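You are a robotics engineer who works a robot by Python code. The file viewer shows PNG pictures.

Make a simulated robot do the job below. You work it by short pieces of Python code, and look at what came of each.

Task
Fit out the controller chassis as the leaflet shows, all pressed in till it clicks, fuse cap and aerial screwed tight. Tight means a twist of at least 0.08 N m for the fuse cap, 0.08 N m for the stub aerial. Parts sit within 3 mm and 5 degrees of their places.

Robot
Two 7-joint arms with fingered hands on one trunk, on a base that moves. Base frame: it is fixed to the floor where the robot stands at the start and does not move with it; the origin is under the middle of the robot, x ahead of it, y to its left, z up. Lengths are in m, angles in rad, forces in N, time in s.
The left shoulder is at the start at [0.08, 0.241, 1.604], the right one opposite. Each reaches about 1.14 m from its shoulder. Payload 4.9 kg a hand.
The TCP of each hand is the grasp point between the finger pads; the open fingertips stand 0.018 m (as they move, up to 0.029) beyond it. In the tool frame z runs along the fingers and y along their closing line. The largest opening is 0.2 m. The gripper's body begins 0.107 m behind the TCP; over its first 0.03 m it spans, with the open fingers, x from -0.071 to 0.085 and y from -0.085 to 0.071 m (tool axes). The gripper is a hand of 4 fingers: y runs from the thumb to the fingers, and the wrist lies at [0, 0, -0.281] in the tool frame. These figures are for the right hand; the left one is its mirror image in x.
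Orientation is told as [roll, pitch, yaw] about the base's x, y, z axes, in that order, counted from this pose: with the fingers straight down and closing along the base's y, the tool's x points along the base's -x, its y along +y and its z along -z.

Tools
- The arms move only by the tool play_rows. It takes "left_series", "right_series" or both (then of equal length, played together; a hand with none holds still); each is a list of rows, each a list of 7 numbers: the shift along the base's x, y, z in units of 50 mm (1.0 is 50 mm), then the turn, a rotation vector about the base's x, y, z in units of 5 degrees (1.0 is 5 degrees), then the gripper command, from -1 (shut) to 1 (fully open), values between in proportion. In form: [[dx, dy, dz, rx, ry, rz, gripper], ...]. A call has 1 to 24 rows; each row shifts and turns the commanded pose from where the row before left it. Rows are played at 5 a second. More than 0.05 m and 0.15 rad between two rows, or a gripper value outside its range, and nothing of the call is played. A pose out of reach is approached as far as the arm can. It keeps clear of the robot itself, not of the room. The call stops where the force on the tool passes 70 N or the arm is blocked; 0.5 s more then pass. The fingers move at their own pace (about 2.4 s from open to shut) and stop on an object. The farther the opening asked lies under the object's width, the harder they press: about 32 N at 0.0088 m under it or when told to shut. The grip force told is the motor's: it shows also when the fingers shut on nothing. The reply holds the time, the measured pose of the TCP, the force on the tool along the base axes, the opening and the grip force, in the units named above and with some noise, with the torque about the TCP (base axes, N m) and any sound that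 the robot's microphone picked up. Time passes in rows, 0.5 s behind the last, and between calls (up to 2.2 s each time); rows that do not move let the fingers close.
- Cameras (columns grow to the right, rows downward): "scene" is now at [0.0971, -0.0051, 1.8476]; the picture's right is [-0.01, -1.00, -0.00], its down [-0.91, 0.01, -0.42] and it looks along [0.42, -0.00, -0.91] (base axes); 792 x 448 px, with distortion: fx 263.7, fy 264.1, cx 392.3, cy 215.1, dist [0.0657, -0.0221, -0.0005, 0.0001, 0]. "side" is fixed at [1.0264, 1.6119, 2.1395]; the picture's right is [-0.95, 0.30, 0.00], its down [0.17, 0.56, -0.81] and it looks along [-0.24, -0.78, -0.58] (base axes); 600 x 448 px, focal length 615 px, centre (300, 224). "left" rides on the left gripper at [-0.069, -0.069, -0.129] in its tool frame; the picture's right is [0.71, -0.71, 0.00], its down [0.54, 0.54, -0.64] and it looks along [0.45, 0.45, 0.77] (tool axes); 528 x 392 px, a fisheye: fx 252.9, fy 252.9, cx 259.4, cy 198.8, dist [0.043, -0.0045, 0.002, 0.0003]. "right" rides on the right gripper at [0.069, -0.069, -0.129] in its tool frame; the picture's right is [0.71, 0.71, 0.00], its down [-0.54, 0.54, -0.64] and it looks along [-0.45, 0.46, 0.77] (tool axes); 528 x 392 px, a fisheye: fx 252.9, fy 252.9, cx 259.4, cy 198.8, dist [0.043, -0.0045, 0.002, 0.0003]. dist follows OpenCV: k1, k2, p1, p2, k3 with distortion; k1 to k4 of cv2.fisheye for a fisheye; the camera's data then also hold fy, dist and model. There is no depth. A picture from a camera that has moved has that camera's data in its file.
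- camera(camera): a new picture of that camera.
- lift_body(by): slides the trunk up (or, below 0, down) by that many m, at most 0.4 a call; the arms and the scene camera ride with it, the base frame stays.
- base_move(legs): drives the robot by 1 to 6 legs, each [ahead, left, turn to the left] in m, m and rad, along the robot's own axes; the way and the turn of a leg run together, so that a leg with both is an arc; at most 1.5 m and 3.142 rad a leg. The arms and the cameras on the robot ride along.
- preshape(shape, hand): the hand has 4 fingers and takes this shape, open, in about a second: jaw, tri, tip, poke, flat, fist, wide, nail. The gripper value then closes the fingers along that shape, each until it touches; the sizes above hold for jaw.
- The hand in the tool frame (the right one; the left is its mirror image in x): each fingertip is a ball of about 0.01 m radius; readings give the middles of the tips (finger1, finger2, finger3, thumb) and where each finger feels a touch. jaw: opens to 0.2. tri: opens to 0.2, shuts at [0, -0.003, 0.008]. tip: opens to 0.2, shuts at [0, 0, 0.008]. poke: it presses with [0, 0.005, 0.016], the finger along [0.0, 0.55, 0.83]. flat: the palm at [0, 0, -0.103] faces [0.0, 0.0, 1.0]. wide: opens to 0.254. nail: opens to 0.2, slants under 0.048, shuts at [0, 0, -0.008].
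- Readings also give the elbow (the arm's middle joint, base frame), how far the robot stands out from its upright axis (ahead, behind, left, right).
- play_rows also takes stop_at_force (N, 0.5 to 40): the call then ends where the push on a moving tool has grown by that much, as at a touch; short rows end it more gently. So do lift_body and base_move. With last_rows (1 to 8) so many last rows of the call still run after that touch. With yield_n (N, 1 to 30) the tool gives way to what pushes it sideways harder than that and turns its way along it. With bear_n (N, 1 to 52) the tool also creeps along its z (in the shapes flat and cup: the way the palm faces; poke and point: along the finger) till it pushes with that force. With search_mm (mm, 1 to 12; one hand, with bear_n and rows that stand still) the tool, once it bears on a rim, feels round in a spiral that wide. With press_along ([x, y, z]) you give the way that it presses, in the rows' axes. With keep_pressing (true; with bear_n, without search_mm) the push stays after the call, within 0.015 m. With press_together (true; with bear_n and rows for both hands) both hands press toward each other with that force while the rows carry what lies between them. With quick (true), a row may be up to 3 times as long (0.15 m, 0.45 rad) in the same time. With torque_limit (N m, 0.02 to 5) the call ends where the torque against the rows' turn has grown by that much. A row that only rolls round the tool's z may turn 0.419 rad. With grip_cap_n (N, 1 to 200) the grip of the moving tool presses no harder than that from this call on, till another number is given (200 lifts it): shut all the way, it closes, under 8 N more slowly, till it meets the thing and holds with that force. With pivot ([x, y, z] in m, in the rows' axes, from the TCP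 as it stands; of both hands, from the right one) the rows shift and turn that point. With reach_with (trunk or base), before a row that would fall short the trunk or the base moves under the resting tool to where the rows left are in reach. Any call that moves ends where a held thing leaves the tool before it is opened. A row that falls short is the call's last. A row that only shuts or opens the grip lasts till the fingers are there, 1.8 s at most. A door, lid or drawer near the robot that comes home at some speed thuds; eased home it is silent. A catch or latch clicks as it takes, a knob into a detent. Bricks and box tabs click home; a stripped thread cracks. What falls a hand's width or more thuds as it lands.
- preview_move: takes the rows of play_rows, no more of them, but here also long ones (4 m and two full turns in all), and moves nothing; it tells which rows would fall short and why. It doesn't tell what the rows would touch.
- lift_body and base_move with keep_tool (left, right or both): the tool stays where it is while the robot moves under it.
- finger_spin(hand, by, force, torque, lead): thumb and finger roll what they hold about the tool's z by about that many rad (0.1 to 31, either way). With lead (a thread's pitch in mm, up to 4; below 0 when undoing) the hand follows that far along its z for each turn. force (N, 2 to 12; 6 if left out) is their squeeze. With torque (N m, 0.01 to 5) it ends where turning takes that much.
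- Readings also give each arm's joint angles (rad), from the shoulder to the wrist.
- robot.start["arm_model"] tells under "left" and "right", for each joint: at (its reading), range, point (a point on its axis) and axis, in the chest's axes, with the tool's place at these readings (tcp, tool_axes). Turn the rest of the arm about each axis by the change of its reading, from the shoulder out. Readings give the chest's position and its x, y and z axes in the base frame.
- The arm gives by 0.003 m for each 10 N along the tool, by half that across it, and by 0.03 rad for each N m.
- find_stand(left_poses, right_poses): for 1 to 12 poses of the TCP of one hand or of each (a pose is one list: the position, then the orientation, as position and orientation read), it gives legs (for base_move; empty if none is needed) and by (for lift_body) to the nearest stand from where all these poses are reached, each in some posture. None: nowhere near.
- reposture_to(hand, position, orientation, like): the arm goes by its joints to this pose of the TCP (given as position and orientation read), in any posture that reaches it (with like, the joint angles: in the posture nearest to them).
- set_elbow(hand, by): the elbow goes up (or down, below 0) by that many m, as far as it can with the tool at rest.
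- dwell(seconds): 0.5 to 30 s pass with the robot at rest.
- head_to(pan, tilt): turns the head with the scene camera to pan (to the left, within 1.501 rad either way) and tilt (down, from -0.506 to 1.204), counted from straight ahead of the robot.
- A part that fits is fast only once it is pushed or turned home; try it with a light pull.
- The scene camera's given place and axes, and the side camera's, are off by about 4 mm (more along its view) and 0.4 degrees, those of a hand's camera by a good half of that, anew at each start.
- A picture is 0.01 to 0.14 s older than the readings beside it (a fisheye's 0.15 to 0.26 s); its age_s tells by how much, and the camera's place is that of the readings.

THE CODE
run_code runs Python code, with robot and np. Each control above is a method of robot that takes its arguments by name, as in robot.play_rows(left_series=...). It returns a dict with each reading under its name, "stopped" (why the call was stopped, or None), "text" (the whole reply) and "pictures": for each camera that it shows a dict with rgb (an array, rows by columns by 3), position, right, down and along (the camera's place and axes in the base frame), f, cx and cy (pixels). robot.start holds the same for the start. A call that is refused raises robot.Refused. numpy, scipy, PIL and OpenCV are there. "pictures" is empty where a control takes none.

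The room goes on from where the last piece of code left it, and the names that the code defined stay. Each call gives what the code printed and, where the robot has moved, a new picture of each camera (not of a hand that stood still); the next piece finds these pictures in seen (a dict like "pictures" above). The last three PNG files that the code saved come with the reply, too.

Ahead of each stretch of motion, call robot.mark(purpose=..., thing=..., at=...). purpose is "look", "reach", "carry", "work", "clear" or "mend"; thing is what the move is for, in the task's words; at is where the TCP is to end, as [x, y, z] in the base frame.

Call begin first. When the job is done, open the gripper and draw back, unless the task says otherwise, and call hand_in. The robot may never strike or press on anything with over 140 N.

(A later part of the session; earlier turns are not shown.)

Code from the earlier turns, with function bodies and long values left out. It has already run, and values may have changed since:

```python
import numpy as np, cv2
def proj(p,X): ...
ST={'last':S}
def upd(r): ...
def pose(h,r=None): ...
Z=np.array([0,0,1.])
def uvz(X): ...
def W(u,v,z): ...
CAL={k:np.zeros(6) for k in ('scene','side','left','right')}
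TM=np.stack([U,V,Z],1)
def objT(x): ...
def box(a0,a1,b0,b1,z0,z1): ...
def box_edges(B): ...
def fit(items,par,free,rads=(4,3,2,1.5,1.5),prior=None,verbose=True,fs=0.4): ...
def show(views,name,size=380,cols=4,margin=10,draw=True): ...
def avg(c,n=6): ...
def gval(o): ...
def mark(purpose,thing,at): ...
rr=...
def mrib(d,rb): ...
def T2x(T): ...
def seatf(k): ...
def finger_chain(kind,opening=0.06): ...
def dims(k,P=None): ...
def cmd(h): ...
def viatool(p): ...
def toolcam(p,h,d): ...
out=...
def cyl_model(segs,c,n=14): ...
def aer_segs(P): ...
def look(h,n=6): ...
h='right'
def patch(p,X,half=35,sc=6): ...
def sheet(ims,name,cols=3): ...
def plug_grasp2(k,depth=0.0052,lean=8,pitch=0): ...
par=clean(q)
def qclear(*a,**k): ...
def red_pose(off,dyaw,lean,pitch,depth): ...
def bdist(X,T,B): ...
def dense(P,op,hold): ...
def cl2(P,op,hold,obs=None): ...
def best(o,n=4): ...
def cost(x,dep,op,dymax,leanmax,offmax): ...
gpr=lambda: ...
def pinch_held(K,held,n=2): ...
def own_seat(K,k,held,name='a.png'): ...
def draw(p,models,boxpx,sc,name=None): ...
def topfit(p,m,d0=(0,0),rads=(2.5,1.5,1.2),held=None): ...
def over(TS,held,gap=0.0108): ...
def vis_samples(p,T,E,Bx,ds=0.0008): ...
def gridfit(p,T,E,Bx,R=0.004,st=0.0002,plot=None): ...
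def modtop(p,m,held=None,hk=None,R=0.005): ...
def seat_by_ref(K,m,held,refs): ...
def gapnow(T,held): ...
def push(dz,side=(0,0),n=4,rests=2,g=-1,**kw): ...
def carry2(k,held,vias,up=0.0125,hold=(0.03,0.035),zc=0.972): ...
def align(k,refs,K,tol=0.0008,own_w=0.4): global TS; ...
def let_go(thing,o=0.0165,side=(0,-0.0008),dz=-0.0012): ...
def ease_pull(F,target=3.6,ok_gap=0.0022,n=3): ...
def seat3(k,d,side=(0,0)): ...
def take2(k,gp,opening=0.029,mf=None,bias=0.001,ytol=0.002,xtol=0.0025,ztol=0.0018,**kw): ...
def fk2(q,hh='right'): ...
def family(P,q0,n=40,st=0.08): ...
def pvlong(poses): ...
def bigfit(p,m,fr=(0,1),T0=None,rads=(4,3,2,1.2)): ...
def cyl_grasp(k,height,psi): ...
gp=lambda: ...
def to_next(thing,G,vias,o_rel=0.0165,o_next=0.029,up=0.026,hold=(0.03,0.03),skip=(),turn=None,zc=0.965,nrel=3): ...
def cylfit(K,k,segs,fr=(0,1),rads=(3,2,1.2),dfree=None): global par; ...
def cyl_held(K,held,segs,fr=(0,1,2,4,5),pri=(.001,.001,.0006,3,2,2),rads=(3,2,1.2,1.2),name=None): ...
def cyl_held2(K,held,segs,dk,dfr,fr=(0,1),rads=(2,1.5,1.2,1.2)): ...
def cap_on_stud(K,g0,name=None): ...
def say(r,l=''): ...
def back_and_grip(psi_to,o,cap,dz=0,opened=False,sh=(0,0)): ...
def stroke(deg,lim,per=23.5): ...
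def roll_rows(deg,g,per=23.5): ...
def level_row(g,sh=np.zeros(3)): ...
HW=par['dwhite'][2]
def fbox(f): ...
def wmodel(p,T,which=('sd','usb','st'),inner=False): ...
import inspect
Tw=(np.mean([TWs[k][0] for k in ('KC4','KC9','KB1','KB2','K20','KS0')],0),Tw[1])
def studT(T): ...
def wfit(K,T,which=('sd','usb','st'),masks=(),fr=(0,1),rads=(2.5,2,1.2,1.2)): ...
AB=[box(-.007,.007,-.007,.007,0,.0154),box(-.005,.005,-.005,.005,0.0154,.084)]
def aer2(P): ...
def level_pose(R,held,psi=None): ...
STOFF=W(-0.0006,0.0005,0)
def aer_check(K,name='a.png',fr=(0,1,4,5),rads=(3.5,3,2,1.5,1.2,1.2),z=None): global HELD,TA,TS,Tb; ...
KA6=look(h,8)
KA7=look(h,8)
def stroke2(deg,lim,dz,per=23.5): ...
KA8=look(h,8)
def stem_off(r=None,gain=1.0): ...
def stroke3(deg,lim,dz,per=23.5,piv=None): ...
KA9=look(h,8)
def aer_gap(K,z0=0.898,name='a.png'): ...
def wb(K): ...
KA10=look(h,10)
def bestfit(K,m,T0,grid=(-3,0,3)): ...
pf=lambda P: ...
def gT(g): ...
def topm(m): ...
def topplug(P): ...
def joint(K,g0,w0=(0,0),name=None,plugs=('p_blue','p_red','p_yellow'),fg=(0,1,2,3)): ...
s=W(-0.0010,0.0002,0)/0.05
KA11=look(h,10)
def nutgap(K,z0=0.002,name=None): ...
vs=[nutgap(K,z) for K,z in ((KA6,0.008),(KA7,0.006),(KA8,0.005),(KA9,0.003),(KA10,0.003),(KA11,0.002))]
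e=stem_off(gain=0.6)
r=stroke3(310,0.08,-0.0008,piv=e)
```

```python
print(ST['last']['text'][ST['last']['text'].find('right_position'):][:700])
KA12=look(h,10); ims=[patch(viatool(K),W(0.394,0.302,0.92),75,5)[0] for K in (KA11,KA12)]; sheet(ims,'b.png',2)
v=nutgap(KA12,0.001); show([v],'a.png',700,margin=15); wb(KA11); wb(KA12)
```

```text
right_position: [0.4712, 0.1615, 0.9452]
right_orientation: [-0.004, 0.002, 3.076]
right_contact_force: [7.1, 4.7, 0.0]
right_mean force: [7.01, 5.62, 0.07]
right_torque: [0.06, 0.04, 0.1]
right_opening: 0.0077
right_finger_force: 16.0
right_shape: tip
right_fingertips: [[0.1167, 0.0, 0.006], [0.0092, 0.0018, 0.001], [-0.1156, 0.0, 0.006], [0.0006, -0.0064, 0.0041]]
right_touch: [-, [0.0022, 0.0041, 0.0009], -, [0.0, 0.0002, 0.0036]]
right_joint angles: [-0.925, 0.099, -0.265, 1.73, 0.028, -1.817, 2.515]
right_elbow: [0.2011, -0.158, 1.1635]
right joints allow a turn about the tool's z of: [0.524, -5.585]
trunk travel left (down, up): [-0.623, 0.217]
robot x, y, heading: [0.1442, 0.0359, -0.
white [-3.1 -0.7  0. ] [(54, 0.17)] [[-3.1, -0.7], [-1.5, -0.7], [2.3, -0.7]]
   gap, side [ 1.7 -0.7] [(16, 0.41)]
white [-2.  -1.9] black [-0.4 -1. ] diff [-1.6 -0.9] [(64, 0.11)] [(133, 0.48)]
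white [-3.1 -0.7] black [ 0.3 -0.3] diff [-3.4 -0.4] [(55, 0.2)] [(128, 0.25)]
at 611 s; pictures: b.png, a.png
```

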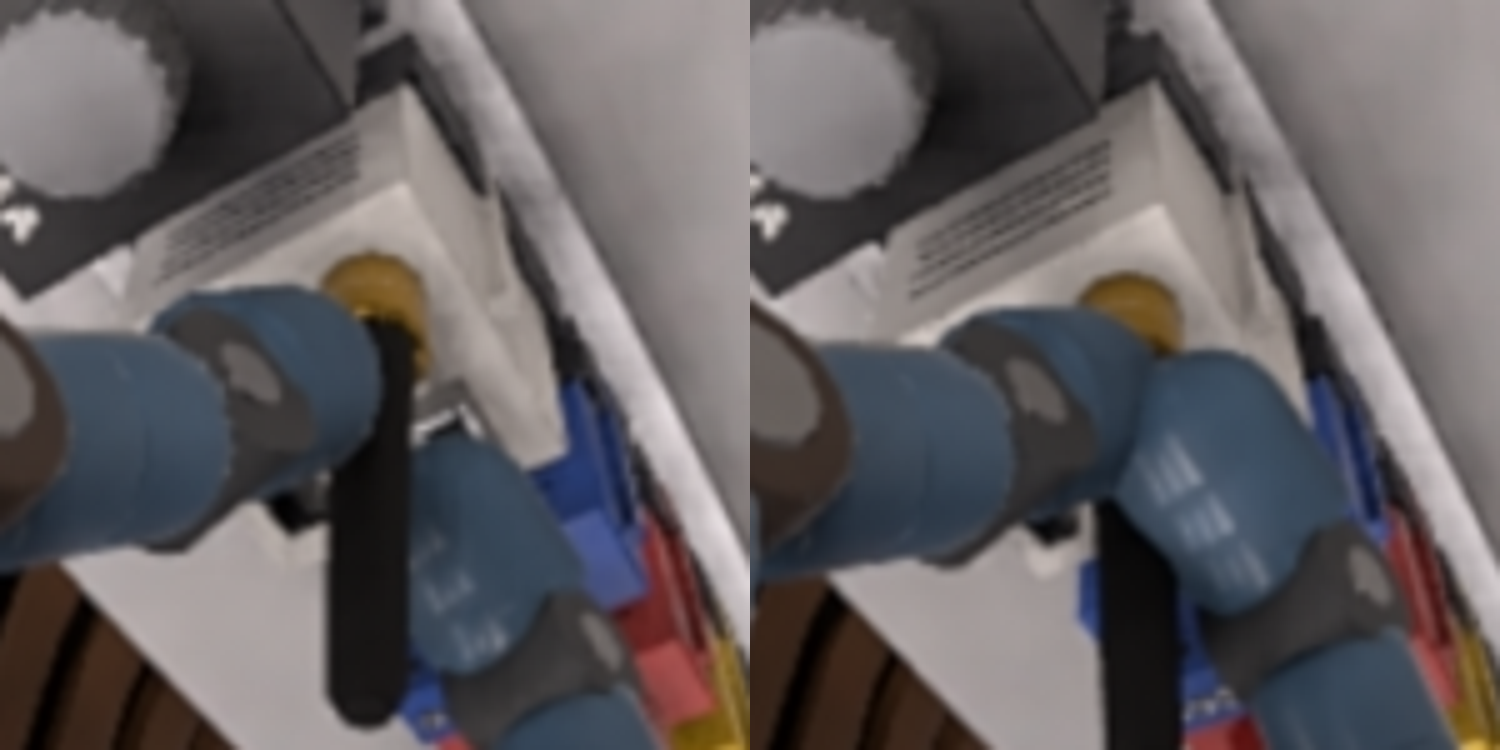

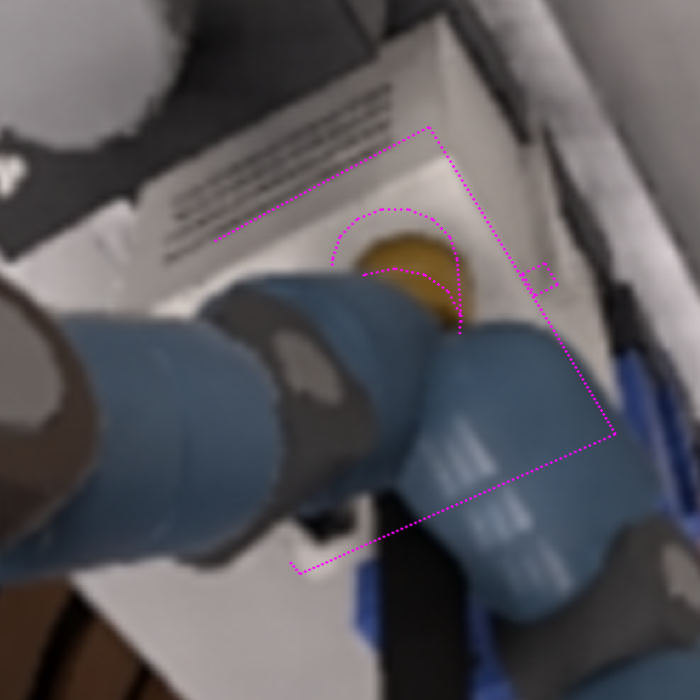

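```python
mark('mend','stub aerial',pose(h)[0])
r=robot.play_rows(right_series=[[0,0,0,0,0,0,gval(0.030)]]*2); upd(r); say(r,'open'); print(r['right_fingertips'], r.get('right_mean force'))
KA13=look(h,10); ims=[patch(viatool(K),W(0.394,0.302,0.92),75,5)[0] for K in (KA11,KA13)]; sheet(ims,'b.png',2)
def wb(K):
    Tb=bestfit(K,'white',Tw,grid=(-4,-2,0)); Tk=bestfit(K,'black',seatf('black')(par),grid=(-1,1)); print('  diff',(uvz((Tb[0]-Tw[0])-(Tk[0]-seatf('black')(par)[0]))*1e3).round(1)); return Tb,Tk
Tb,Tk=wb(KA13); p=viatool(KA13)
show([(p,[(Tb,mrib(dims('white'),par['drib'])),(Tk,mrib(dims('black'),par['drib']))])],'a.png',1000,margin=10)
```

```text
open t 614.1 [0.3968 0.306  0.9464] psi -164.5 F [ 0.3  0.3 -0.1] T [0.01, -0.01, -0.02] open 0.0301 grip 0.0 None None None
[[0.1465, -0.0001, -0.0121], [0.0005, 0.025, 0.0083], [-0.1464, -0.0002, -0.0131], [0.0002, -0.0245, 0.0084]] [0.58, 0.08, -0.08]
white [-2.1 -0.4  0. ] [(60, 0.46)] [[-2.1, -0.5], [-2.0, -4.9], [-2.1, -0.5]]
black [-0.4 -0.3  0. ] [(110, 0.33)] [[-0.4, -0.4], [-0.4, -0.4], [-0.4, -0.4]]
  diff [-1.7 -0.1  0. ]
at 614 s; pictures: scene, right, side, b.png, a.png
```

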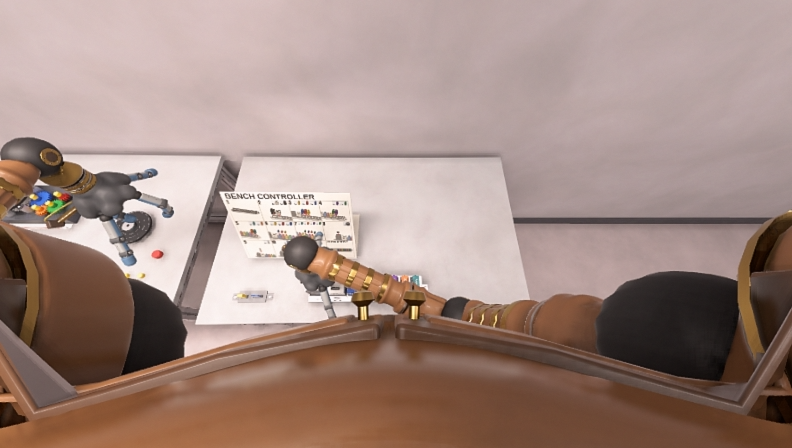

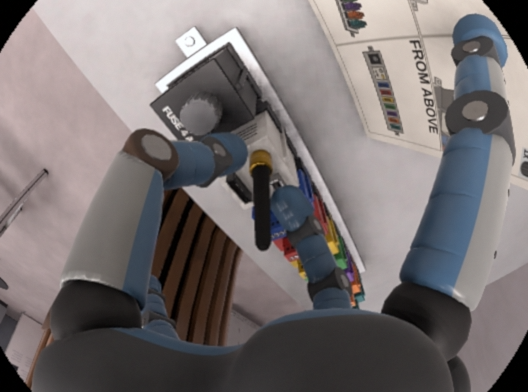

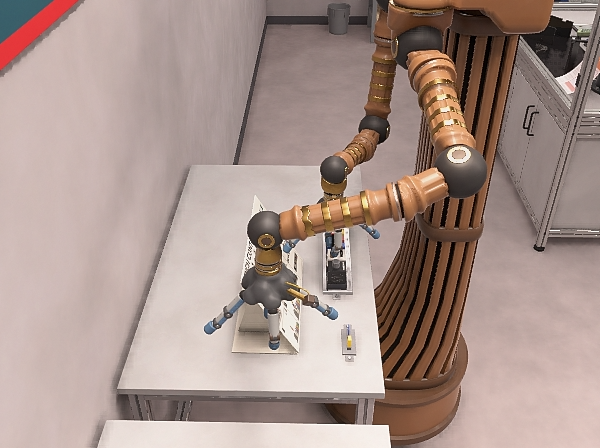

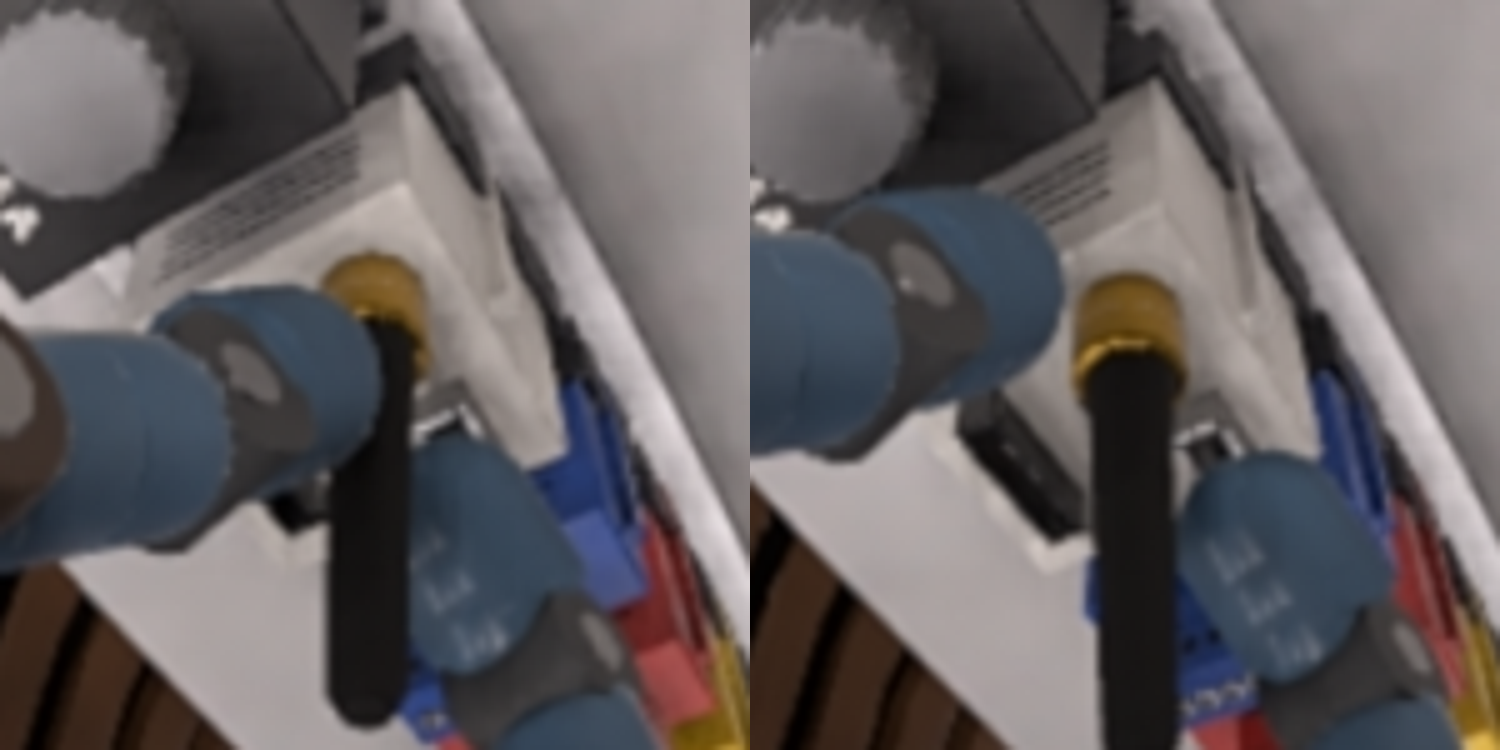

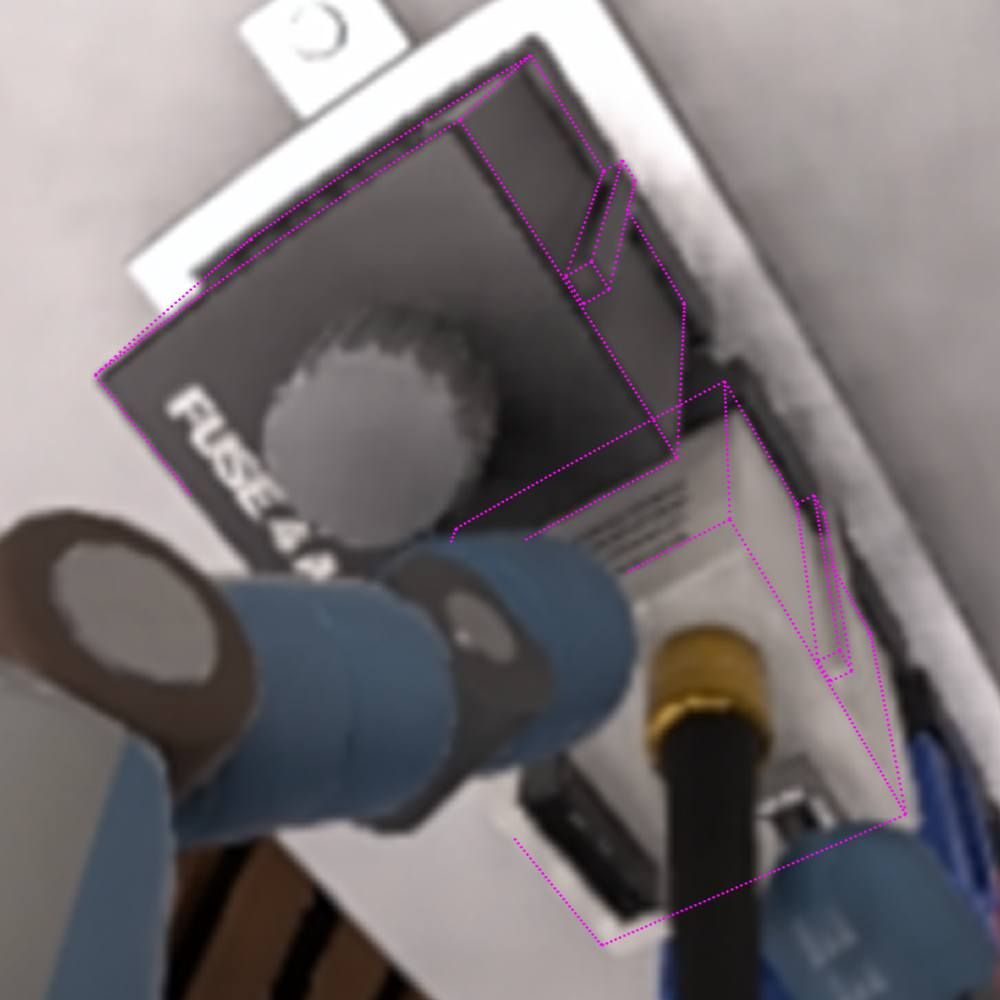

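```python
print('cmd',uvz(cmd(h)[0]), ST['last'].get('heard'))
def wfull(K,x0,name=None,fr=(0,1,2,3,4,5),pri=(.0008,.0008,.002,1,4,4),gap=0.0005,rads=(3,2.5,2,1.5,1.2,1.2),g=None):
    p=viatool(K); d=dims('white'); s=par['fst']; off=np.array([s[0]-0.0006,s[1]+0.0005,HW+gap])
    P=dict(par,h=np.array(x0,float)); pf=lambda P:objT(P['h'])
    def mf(P):
        o,R=pf(P); e,bx=mrib(d,par['drib']); E=[]
        for a,b in e:
            if max(a[2],b[2])<0.02: continue
            a=a.copy(); b=b.copy(); a[2]=max(a[2],0.022); b[2]=max(b[2],0.022); E.append((a,b))
        ea,ba=cyl_model(aer_segs(par),R.T@(p['position']-o)-off)
        return E+[(a+off,b+off) for a,b in ea]+box_edges(fbox(par['fsd'])),bx+[B+off for B in ba]+[fbox(par['fsd']),AB[0]+off]
    qq=fit([(p,pf,mf)],P,{'h':list(fr)},rads=rads,prior={'h':np.array(pri)*0.4},verbose=False)
    T=pf(qq); print('base',((qq['h'][:3]-T2x(Tw)[:3])*1e3).round(1),'yaw,roll,pitch',qq['h'][3:].round(1),'top shift',(uvz(T[0]+HW*T[1][:,2]-Tw[0]-HW*Z)*1e3).round(1),qq['_res'])
    if name: show([(p,[(T,mf(qq))])],name,900,margin=10)
    return T,qq
x0=T2x(Tw)+np.array([-0.0008,-0.0012,0,0,3.3,-1.2]); print(T2x(Tw))
T13,qq=wfull(KA13,x0,'a.png')
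x0=T2x(Tw)+np.array([-0.0008,-0.0012,0,0,0.6,-1.2]); T11,qq=wfull(KA11,x0,'b.png',gap=0.001)
x0=T2x(Tw)+np.array([-0.0008,-0.0015,0,0,1,-1.2]); T10,qq=wfull(KA10,x0,None,gap=0.0016)
```

```text
cmd [0.3926 0.3024 0.9454] None
[ 0.3808  0.2885  0.8362 -0.0504  0.      0.    ]
base [-0.9 -1.2  1.3] yaw,roll,pitch [ 0.1  3.4 -0.9] top shift [-1.8 -4.8  1.2] [(231, 0.39)]
base [-0.7 -1.2  0.4] yaw,roll,pitch [ 0.1  0.5 -0.6] top shift [-1.3 -1.7  0.4] [(186, 0.36)]
base [-0.7 -1.8  0.5] yaw,roll,pitch [-0.2  0.5 -1. ] top shift [-1.8 -2.4  0.5] [(219, 0.44)]
at 614 s; pictures: scene, side, a.png, b.png
```

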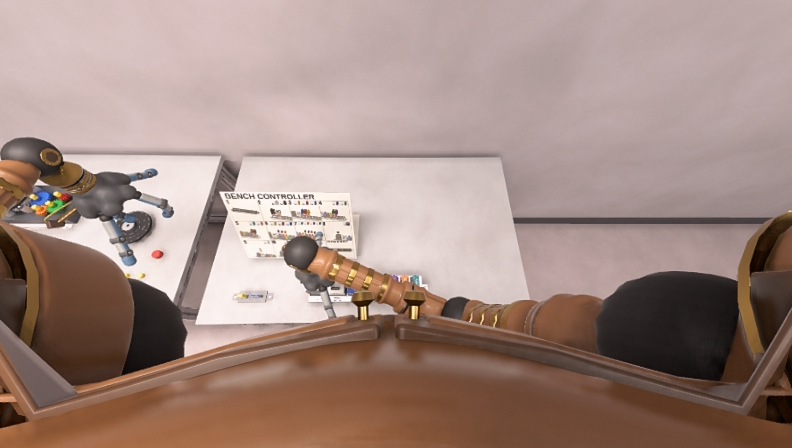

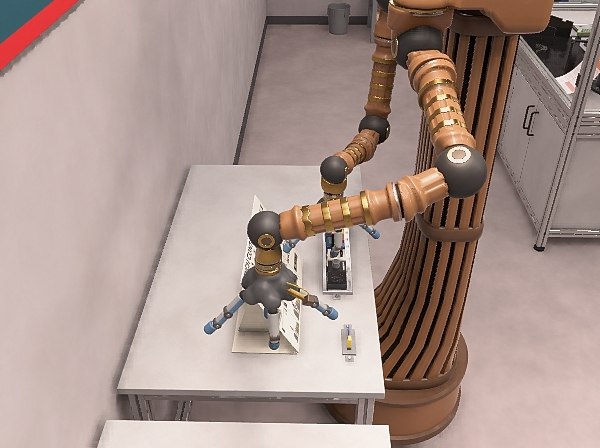

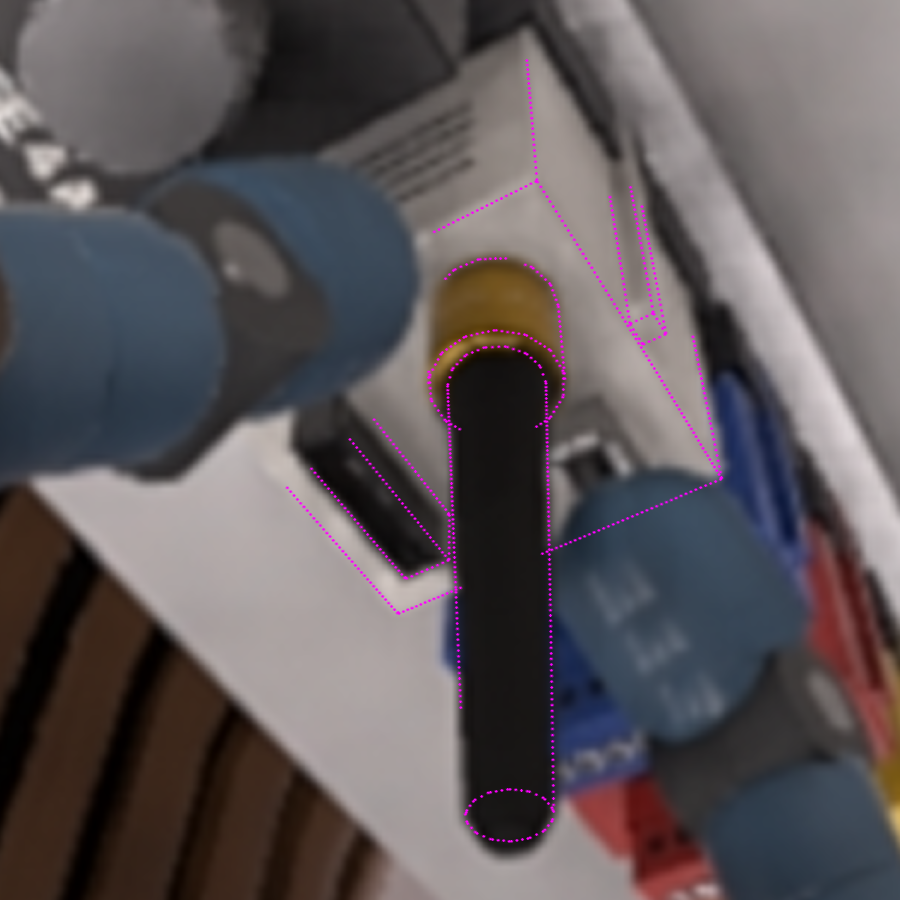

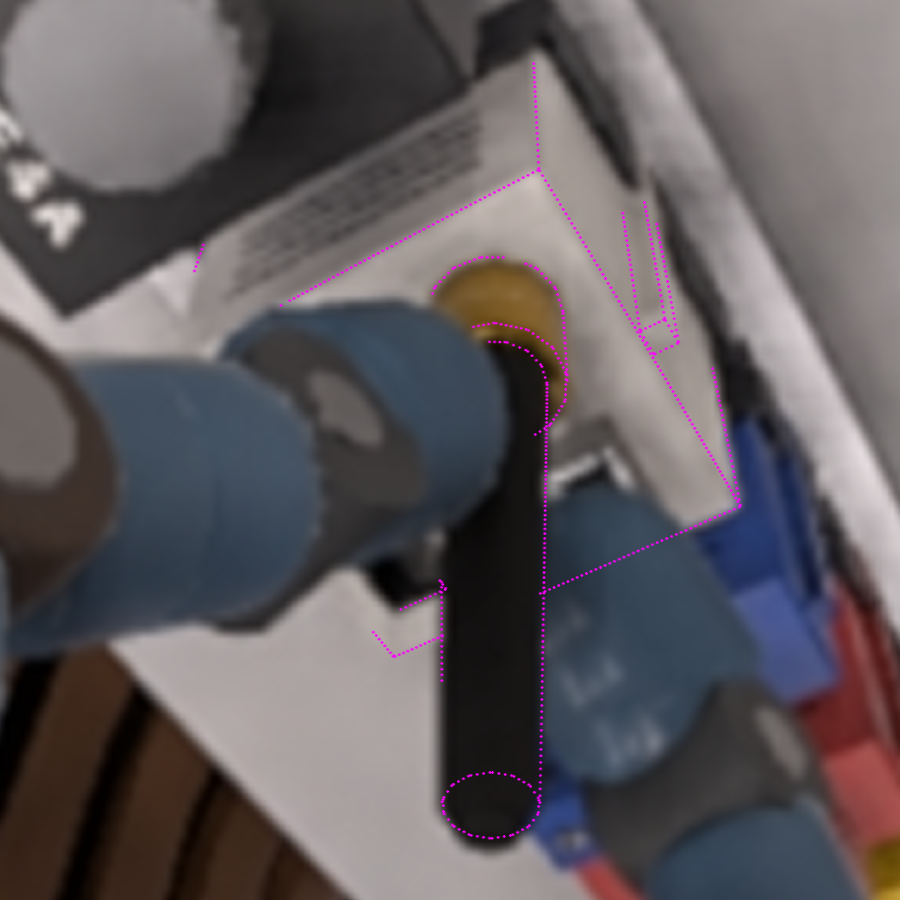

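```python
rr=robot.camera(camera='right'); print(uvz(np.array(rr['right_position'])),rr['time_s'],rr['right_joint angles'],rr.get('heard'))
out=[]
for k,v in list(globals().items()):
    if isinstance(v,dict):
        for d in (v,v.get('rd'),v.get('raw')):
            if isinstance(d,dict) and d.get('heard') is not None and 'time_s' in d: out.append((d['time_s'],k,d['heard'],uvz(np.array(d['right_position'])).round(3).tolist(),d.get('right_contact_force')))
for o in sorted(out,key=lambda t:t[0]): print(o)
print(par['dwall'],par['dwhite'],par['dseat'],par['dch'])
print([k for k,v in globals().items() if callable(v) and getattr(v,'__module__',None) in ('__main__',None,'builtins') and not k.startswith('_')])
```

```text
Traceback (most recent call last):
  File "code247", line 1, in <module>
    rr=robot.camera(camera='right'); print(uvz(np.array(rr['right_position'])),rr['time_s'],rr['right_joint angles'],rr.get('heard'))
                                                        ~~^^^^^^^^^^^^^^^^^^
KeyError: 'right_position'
at 614 s; pictures: none, as the robot has not moved
```

```python
print(uvz(KA13['position']),uvz(viatool(KA13)['position']))
out=[]
for k,v in list(globals().items()):
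    if isinstance(v,dict):
        for d in (v,v.get('rd'),v.get('raw')):
            if isinstance(d,dict) and d.get('heard') is not None and 'time_s' in d: out.append((d['time_s'],k,d['heard'],uvz(np.array(d['right_position'])).round(3).tolist(),d.get('right_contact_force')))
for o in sorted(out,key=lambda t:t[0]): print(o)
print(par['dwall'],par['dwhite'],par['dseat'],par['dch'])
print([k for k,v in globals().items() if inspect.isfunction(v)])
```

```text
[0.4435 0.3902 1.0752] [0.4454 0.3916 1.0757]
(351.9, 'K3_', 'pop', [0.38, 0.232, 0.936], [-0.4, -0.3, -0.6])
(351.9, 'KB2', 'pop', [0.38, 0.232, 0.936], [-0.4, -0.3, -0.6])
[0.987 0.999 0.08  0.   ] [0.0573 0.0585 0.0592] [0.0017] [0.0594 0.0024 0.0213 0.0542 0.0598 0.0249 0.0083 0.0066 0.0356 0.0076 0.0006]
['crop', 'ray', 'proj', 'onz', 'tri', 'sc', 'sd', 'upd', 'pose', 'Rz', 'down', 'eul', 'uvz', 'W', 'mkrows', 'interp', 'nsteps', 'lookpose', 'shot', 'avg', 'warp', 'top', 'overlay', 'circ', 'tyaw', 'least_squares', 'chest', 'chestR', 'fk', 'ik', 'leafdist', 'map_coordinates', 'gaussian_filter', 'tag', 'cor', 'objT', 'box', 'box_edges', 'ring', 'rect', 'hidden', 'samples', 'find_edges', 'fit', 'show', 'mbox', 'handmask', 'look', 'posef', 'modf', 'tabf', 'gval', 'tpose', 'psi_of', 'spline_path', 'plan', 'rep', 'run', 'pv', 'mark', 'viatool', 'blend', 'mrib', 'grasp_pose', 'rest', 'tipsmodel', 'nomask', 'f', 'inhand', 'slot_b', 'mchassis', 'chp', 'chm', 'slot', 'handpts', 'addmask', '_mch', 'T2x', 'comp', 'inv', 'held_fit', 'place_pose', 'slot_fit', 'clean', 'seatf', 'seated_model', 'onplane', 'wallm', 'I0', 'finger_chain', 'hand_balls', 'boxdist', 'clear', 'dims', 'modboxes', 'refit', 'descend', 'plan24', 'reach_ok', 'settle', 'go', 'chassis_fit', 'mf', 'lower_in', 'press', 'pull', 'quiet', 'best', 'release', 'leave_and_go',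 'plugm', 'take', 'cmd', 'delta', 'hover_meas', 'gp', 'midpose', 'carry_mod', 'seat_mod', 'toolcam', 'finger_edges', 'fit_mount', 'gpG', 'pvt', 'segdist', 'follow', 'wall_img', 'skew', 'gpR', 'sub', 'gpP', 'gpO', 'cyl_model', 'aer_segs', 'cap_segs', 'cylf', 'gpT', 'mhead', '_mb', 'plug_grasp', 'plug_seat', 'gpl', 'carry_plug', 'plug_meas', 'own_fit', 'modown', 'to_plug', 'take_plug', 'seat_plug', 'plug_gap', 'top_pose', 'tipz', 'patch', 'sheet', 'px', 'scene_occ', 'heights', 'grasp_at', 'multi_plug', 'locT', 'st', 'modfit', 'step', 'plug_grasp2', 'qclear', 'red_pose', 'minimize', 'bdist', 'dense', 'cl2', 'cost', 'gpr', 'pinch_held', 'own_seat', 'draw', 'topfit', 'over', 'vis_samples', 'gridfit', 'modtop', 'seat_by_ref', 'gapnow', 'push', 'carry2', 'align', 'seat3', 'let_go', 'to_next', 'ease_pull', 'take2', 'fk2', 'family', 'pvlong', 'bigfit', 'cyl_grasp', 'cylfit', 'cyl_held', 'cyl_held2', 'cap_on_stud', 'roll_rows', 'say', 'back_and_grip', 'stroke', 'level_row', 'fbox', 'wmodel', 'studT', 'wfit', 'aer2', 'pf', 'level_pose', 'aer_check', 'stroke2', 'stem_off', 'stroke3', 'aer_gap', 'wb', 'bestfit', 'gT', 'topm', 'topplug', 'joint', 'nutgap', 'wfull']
at 614 s; pictures: none, as the robot has not moved
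```

```python
mark('mend','stub aerial',W(0.3926,0.2965,0.934))
rows=[[*map(float,W(0,-0.002,0.008)/0.05),0,0,0,gval(0.05)],[*map(float,W(0,-0.002,0.013)/0.05),0,0,0,gval(0.05)]]
r=robot.play_rows(right_series=rows); upd(r); say(r,'up'); assert pose(h)[0][2]>0.962
r=robot.preshape(shape='jaw',hand='right'); upd(r); say(r,'jaw'); print(r['right_fingertips'],uvz(cmd(h)[0]))
KA14=avg(h,8); KA14['tool']=pose(h)
```

```text
up t 615.0 [0.3938 0.2979 0.965 ] psi -164.5 F [-0.1 -0.8 -0.3] T [0.01, 0.04, -0.02] open 0.0498 grip 0.0 None None None
jaw t 615.9 [0.393  0.2991 0.9663] psi -164.5 F [ 0.2 -0.8  0.2] T [0.03, 0.02, 0.0] open 0.1899 grip 0.1 None None None
[[0.1112, -0.0001, 0.0063], [-0.0002, 0.1084, 0.0089], [-0.1102, 0.0, 0.0081], [-0.0001, -0.107, 0.0089]] [0.3929 0.2988 0.9658]
at 616 s; pictures: scene, right, side
```

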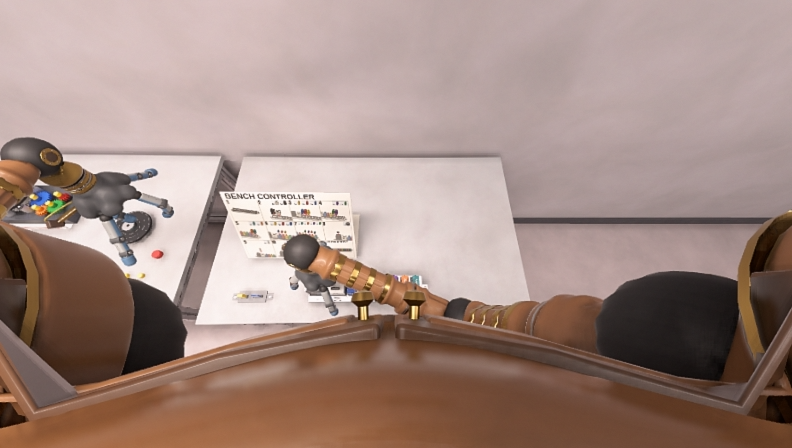

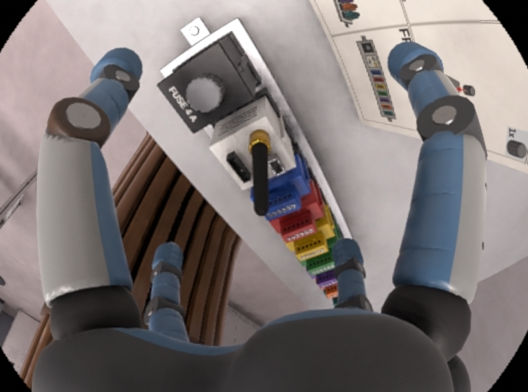

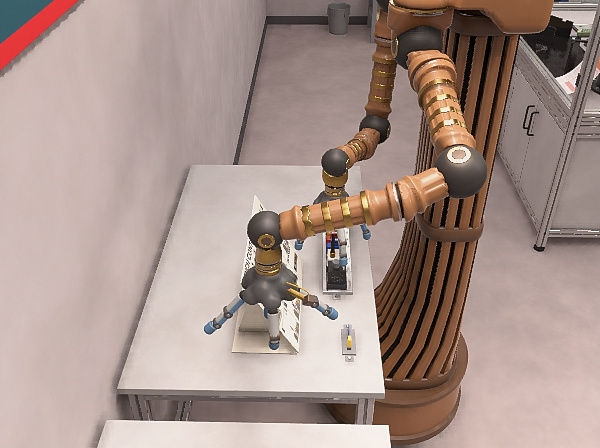

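```python
KA14['mask']=None
T14,qq=wfull(KA14,T2x(T13),'a.png'); Tk=bestfit(KA14,'black',seatf('black')(par),grid=(-1,1))
rows=roll_rows(-120,gval(0.05),per=15)
r=robot.play_rows(right_series=rows+[[0,0,0,0,0,0,gval(0.05)]]); upd(r); say(r,'back'); print(r['right_fingertips'])
KA15=avg(h,10); KA15['tool']=pose(h); KA15['mask']=None
im,_=patch(viatool(KA15),W(0.385,0.295,0.90),75,6); im.save('b.png')
```

```text
base [-1.3 -0.9  2.2] yaw,roll,pitch [ 0.   2.7 -0.8] top shift [-2.1 -3.7  2.2] [(286, 0.38)]
black [-0.3  0.5  0. ] [(138, 0.37)] [[-0.3, 0.4], [-0.2, 0.4], [-0.2, 0.5]]
back t 618.3 [0.3925 0.2987 0.9665] psi -44.7 F [0.3 0.  0.6] T [0.01, 0.02, -0.01] open 0.0629 grip 0.1 None None None
[[0.0376, 0.0001, 0.0083], [-0.0002, 0.0372, 0.0081], [-0.0363, 0.0006, 0.0094], [-0.0004, -0.0452, 0.0079]]
at 618 s; pictures: scene, right, side, a.png, b.png
```

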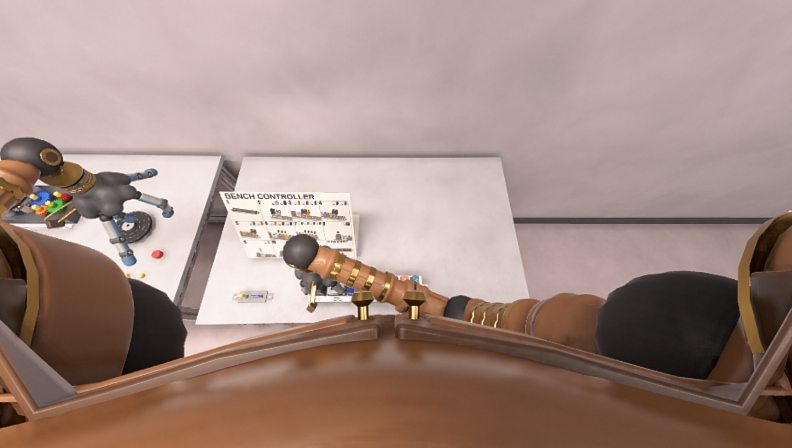

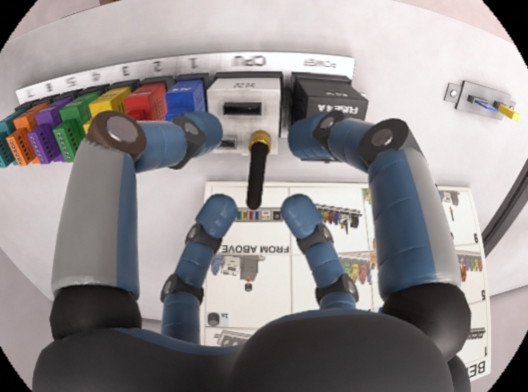

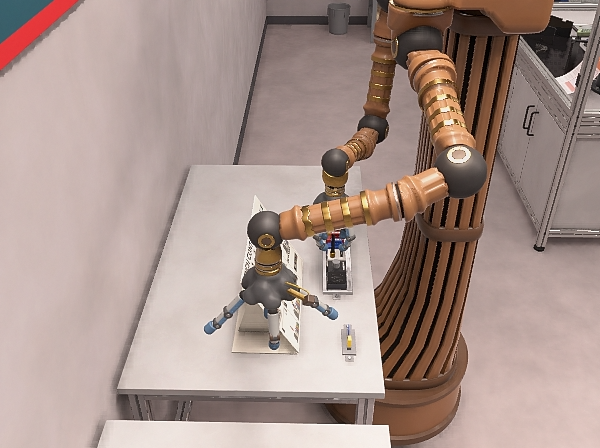

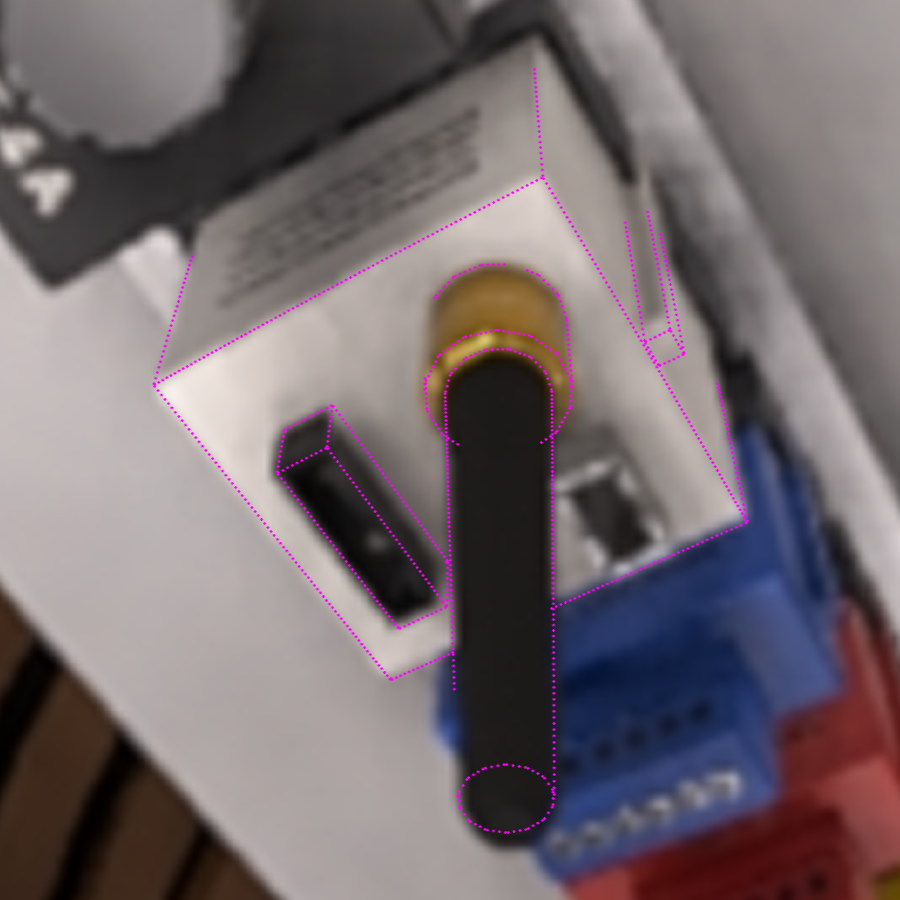

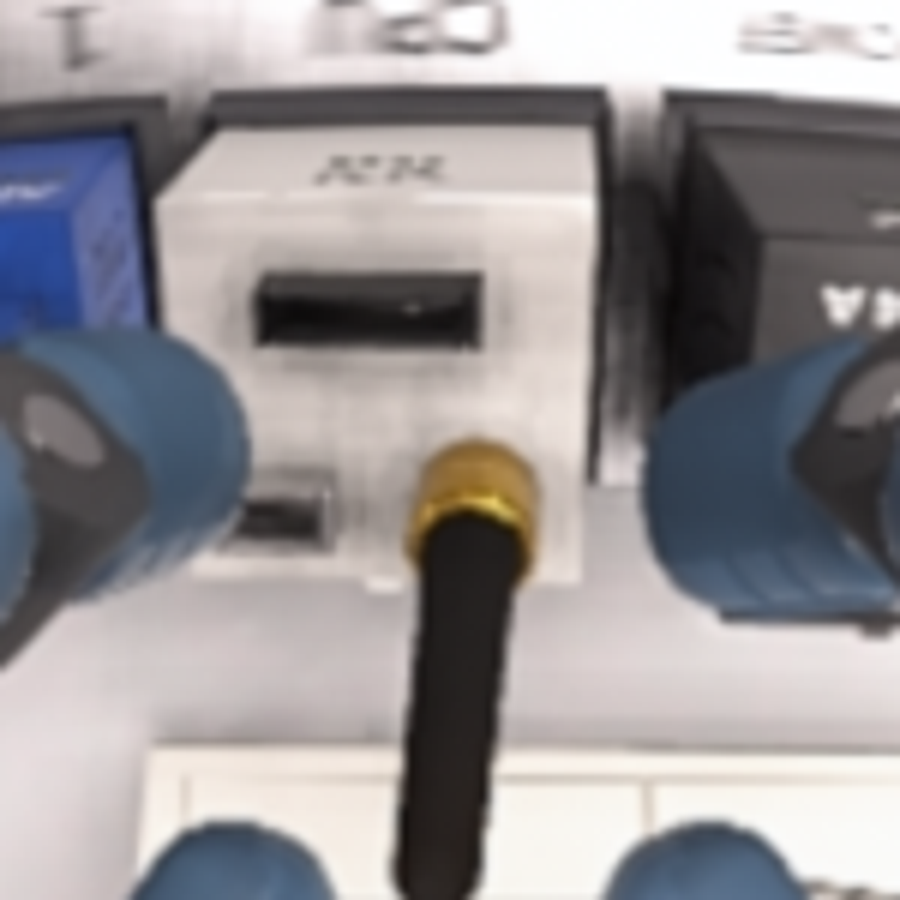

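```python
def jawmask(p,r):
    o,R=pose('right',r); p['tool']=(o,R); m=np.zeros(p['rgb'].shape[:2],np.uint8); c=toolcam(p,'right',CAL['right'])
    def ball(X,rr):
        d=np.linalg.norm(X-c['position']); q_=proj(c,X)
        if np.all(abs(q_)<3000): cv2.circle(m,(int(round(q_[0])),int(round(q_[1]))),int(253*1.05*np.arcsin(min(0.99,rr/d))+1.5),1,-1)
    for i,tp in enumerate(np.array(r['right_fingertips'])):
        e=np.array([(1,0),(0,1),(-1,0),(0,-1)][i]); rt=tp[:2]@e; ch=finger_chain('p',2*(rt-0.01)).copy(); ch[0]=[rt,tp[2]]
        for j in range(3):
            for s in np.linspace(0,1,10):
                q_=ch[j]*(1-s)+ch[j+1]*s; ball(np.array([e[0]*q_[0],e[1]*q_[0],q_[1]]),np.interp(j+s,[0,0.5,1,2,3],[0.0118,0.0135,0.0145,0.017,0.021]))
    ball(np.array([0,0,-0.135]),0.047); p['mask']=m>0; p['rd']=r; return p
KA15=jawmask(KA15,ST['last'])
T15,qq=wfull(KA15,T2x(T14)-[0,0,0.001,0,0,0],'a.png',pri=(.001,.001,.0006,1,4,4)); Tk=bestfit(KA15,'black',seatf('black')(par),grid=(-1,1))
s=par['fst']; STL=np.array([s[0]-0.0006,s[1]+0.0005,HW+0.031])
for T in (T13,T14,T15): print('stem at grip',uvz(T[0]+T[1]@STL))
print('upright',uvz(Tw[0]+W(-0.0008,-0.0005,0)+Tw[1]@STL))
```

```text
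base [-1.1 -0.1  1.3] yaw,roll,pitch [-0.3  3.  -1. ] top shift [-2.1 -3.2  1.2] [(256, 0.33)]
black [0.4 1.4 0. ] [(47, 0.2)] [[0.4, 1.4], [-1.9, 1.4], [-1.9, 1.3]]
stem at grip [0.3926 0.2964 0.9286]
stem at grip [0.3923 0.2978 0.9295]
stem at grip [0.3922 0.2981 0.9287]
upright [0.3941 0.3025 0.9265]
at 618 s; pictures: a.png
```

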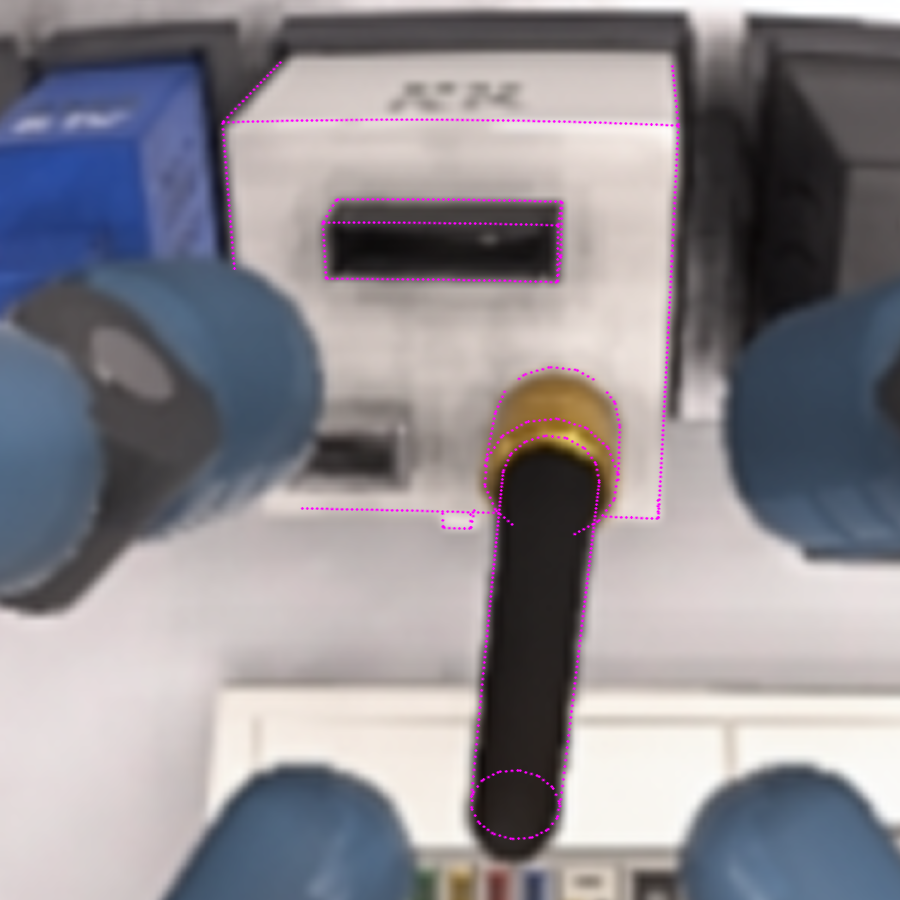

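```python
mark('mend','white module',W(0.3925,0.298,0.937))
dz=0.9372-pose(h)[0][2]
rows=[[*map(float,W(0,-0.0002,dz/4)/0.05),0,0,0,gval(0.026)] for i in range(4)]+[[0,0,0,0,0,0,gval(0.026)],[0,0,0,0,0,0,-1],[0,0,0,0,0,0,-1],[0,0,0,0,0,0,-1]]
r=robot.play_rows(right_series=rows,grip_cap_n=20); upd(r); say(r,'grip'); print(r['right_fingertips'],r.get('right_mean force'),uvz(cmd(h)[0]))
```

```text
grip t 620.6 [0.3934 0.2977 0.9368] psi -45.0 F [1.8 2.2 1.3] T [0.01, -0.04, -0.01] open 0.0245 grip 20.0 None stopped in row 6 (right hand): the held thing left the tool; the commanded pose is now the measured one [[0.0059, -0.0008, 0.0031], [0.0, 0.0051, 0.0048], [-0.0058, -0.0002, 0.0048], [-0.0002, -0.0066, 0.0037]]
[[0.0132, -0.001, 0.0042], [0.0004, 0.0121, 0.004], [-0.013, 0.0002, 0.0039], [0.0001, -0.014, 0.0027]] [0.75, -0.4, -0.03] [0.3927 0.2977 0.938 ]
at 621 s; pictures: scene, right, side
```

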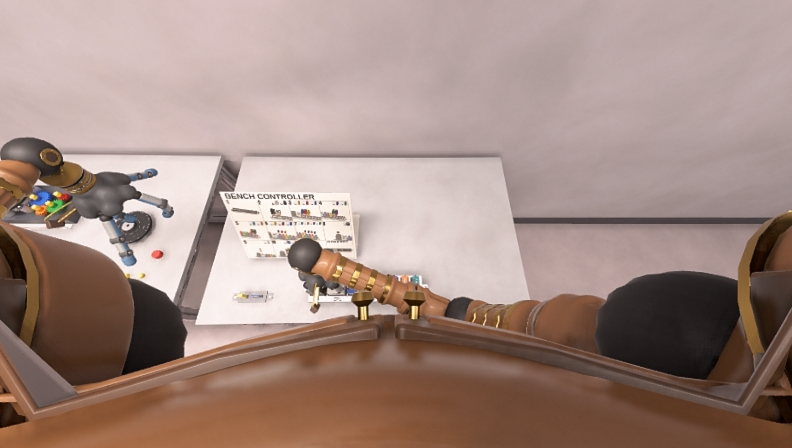

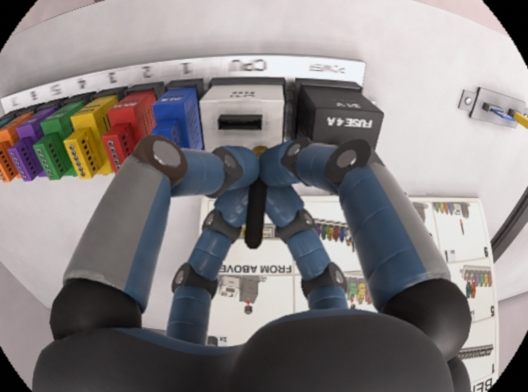

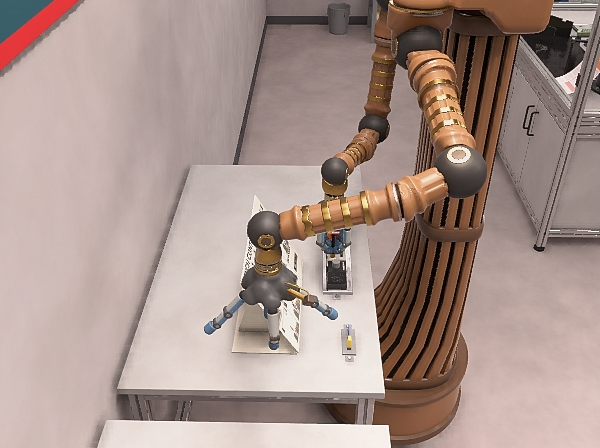

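```python
def jlook(n=10):
    K=avg(h,n); return jawmask(K,ST['last'])
KA16=jlook(); T16,qq=wfull(KA16,T2x(T15),'a.png',pri=(.001,.001,.002,1,4,4)); Tk=bestfit(KA16,'black',seatf('black')(par),grid=(-1,1))
print(ST['last']['text'][:200])
```

```text
base [-0.9 -0.3  0.7] yaw,roll,pitch [-0.   3.2 -0.8] top shift [-1.7 -3.7  0.6] [(180, 0.23)]
black [0.3 0.5 0. ] [(54, 0.1)] [[0.3, 0.5], [-2.0, 0.5], [-2.0, 0.5]]
time_s: 620.6
left_position: [0.7858, 0.6012, 1.1015]
left_orientation: [0.003, -0.008, 2.987]
left_contact_force: [-0.4, 0.2, 0.7]
left_mean force: [-0.2, 0.05, 0.37]
left_torque: [0.02, -0.05, 0.01]
at 621 s; pictures: a.png
```

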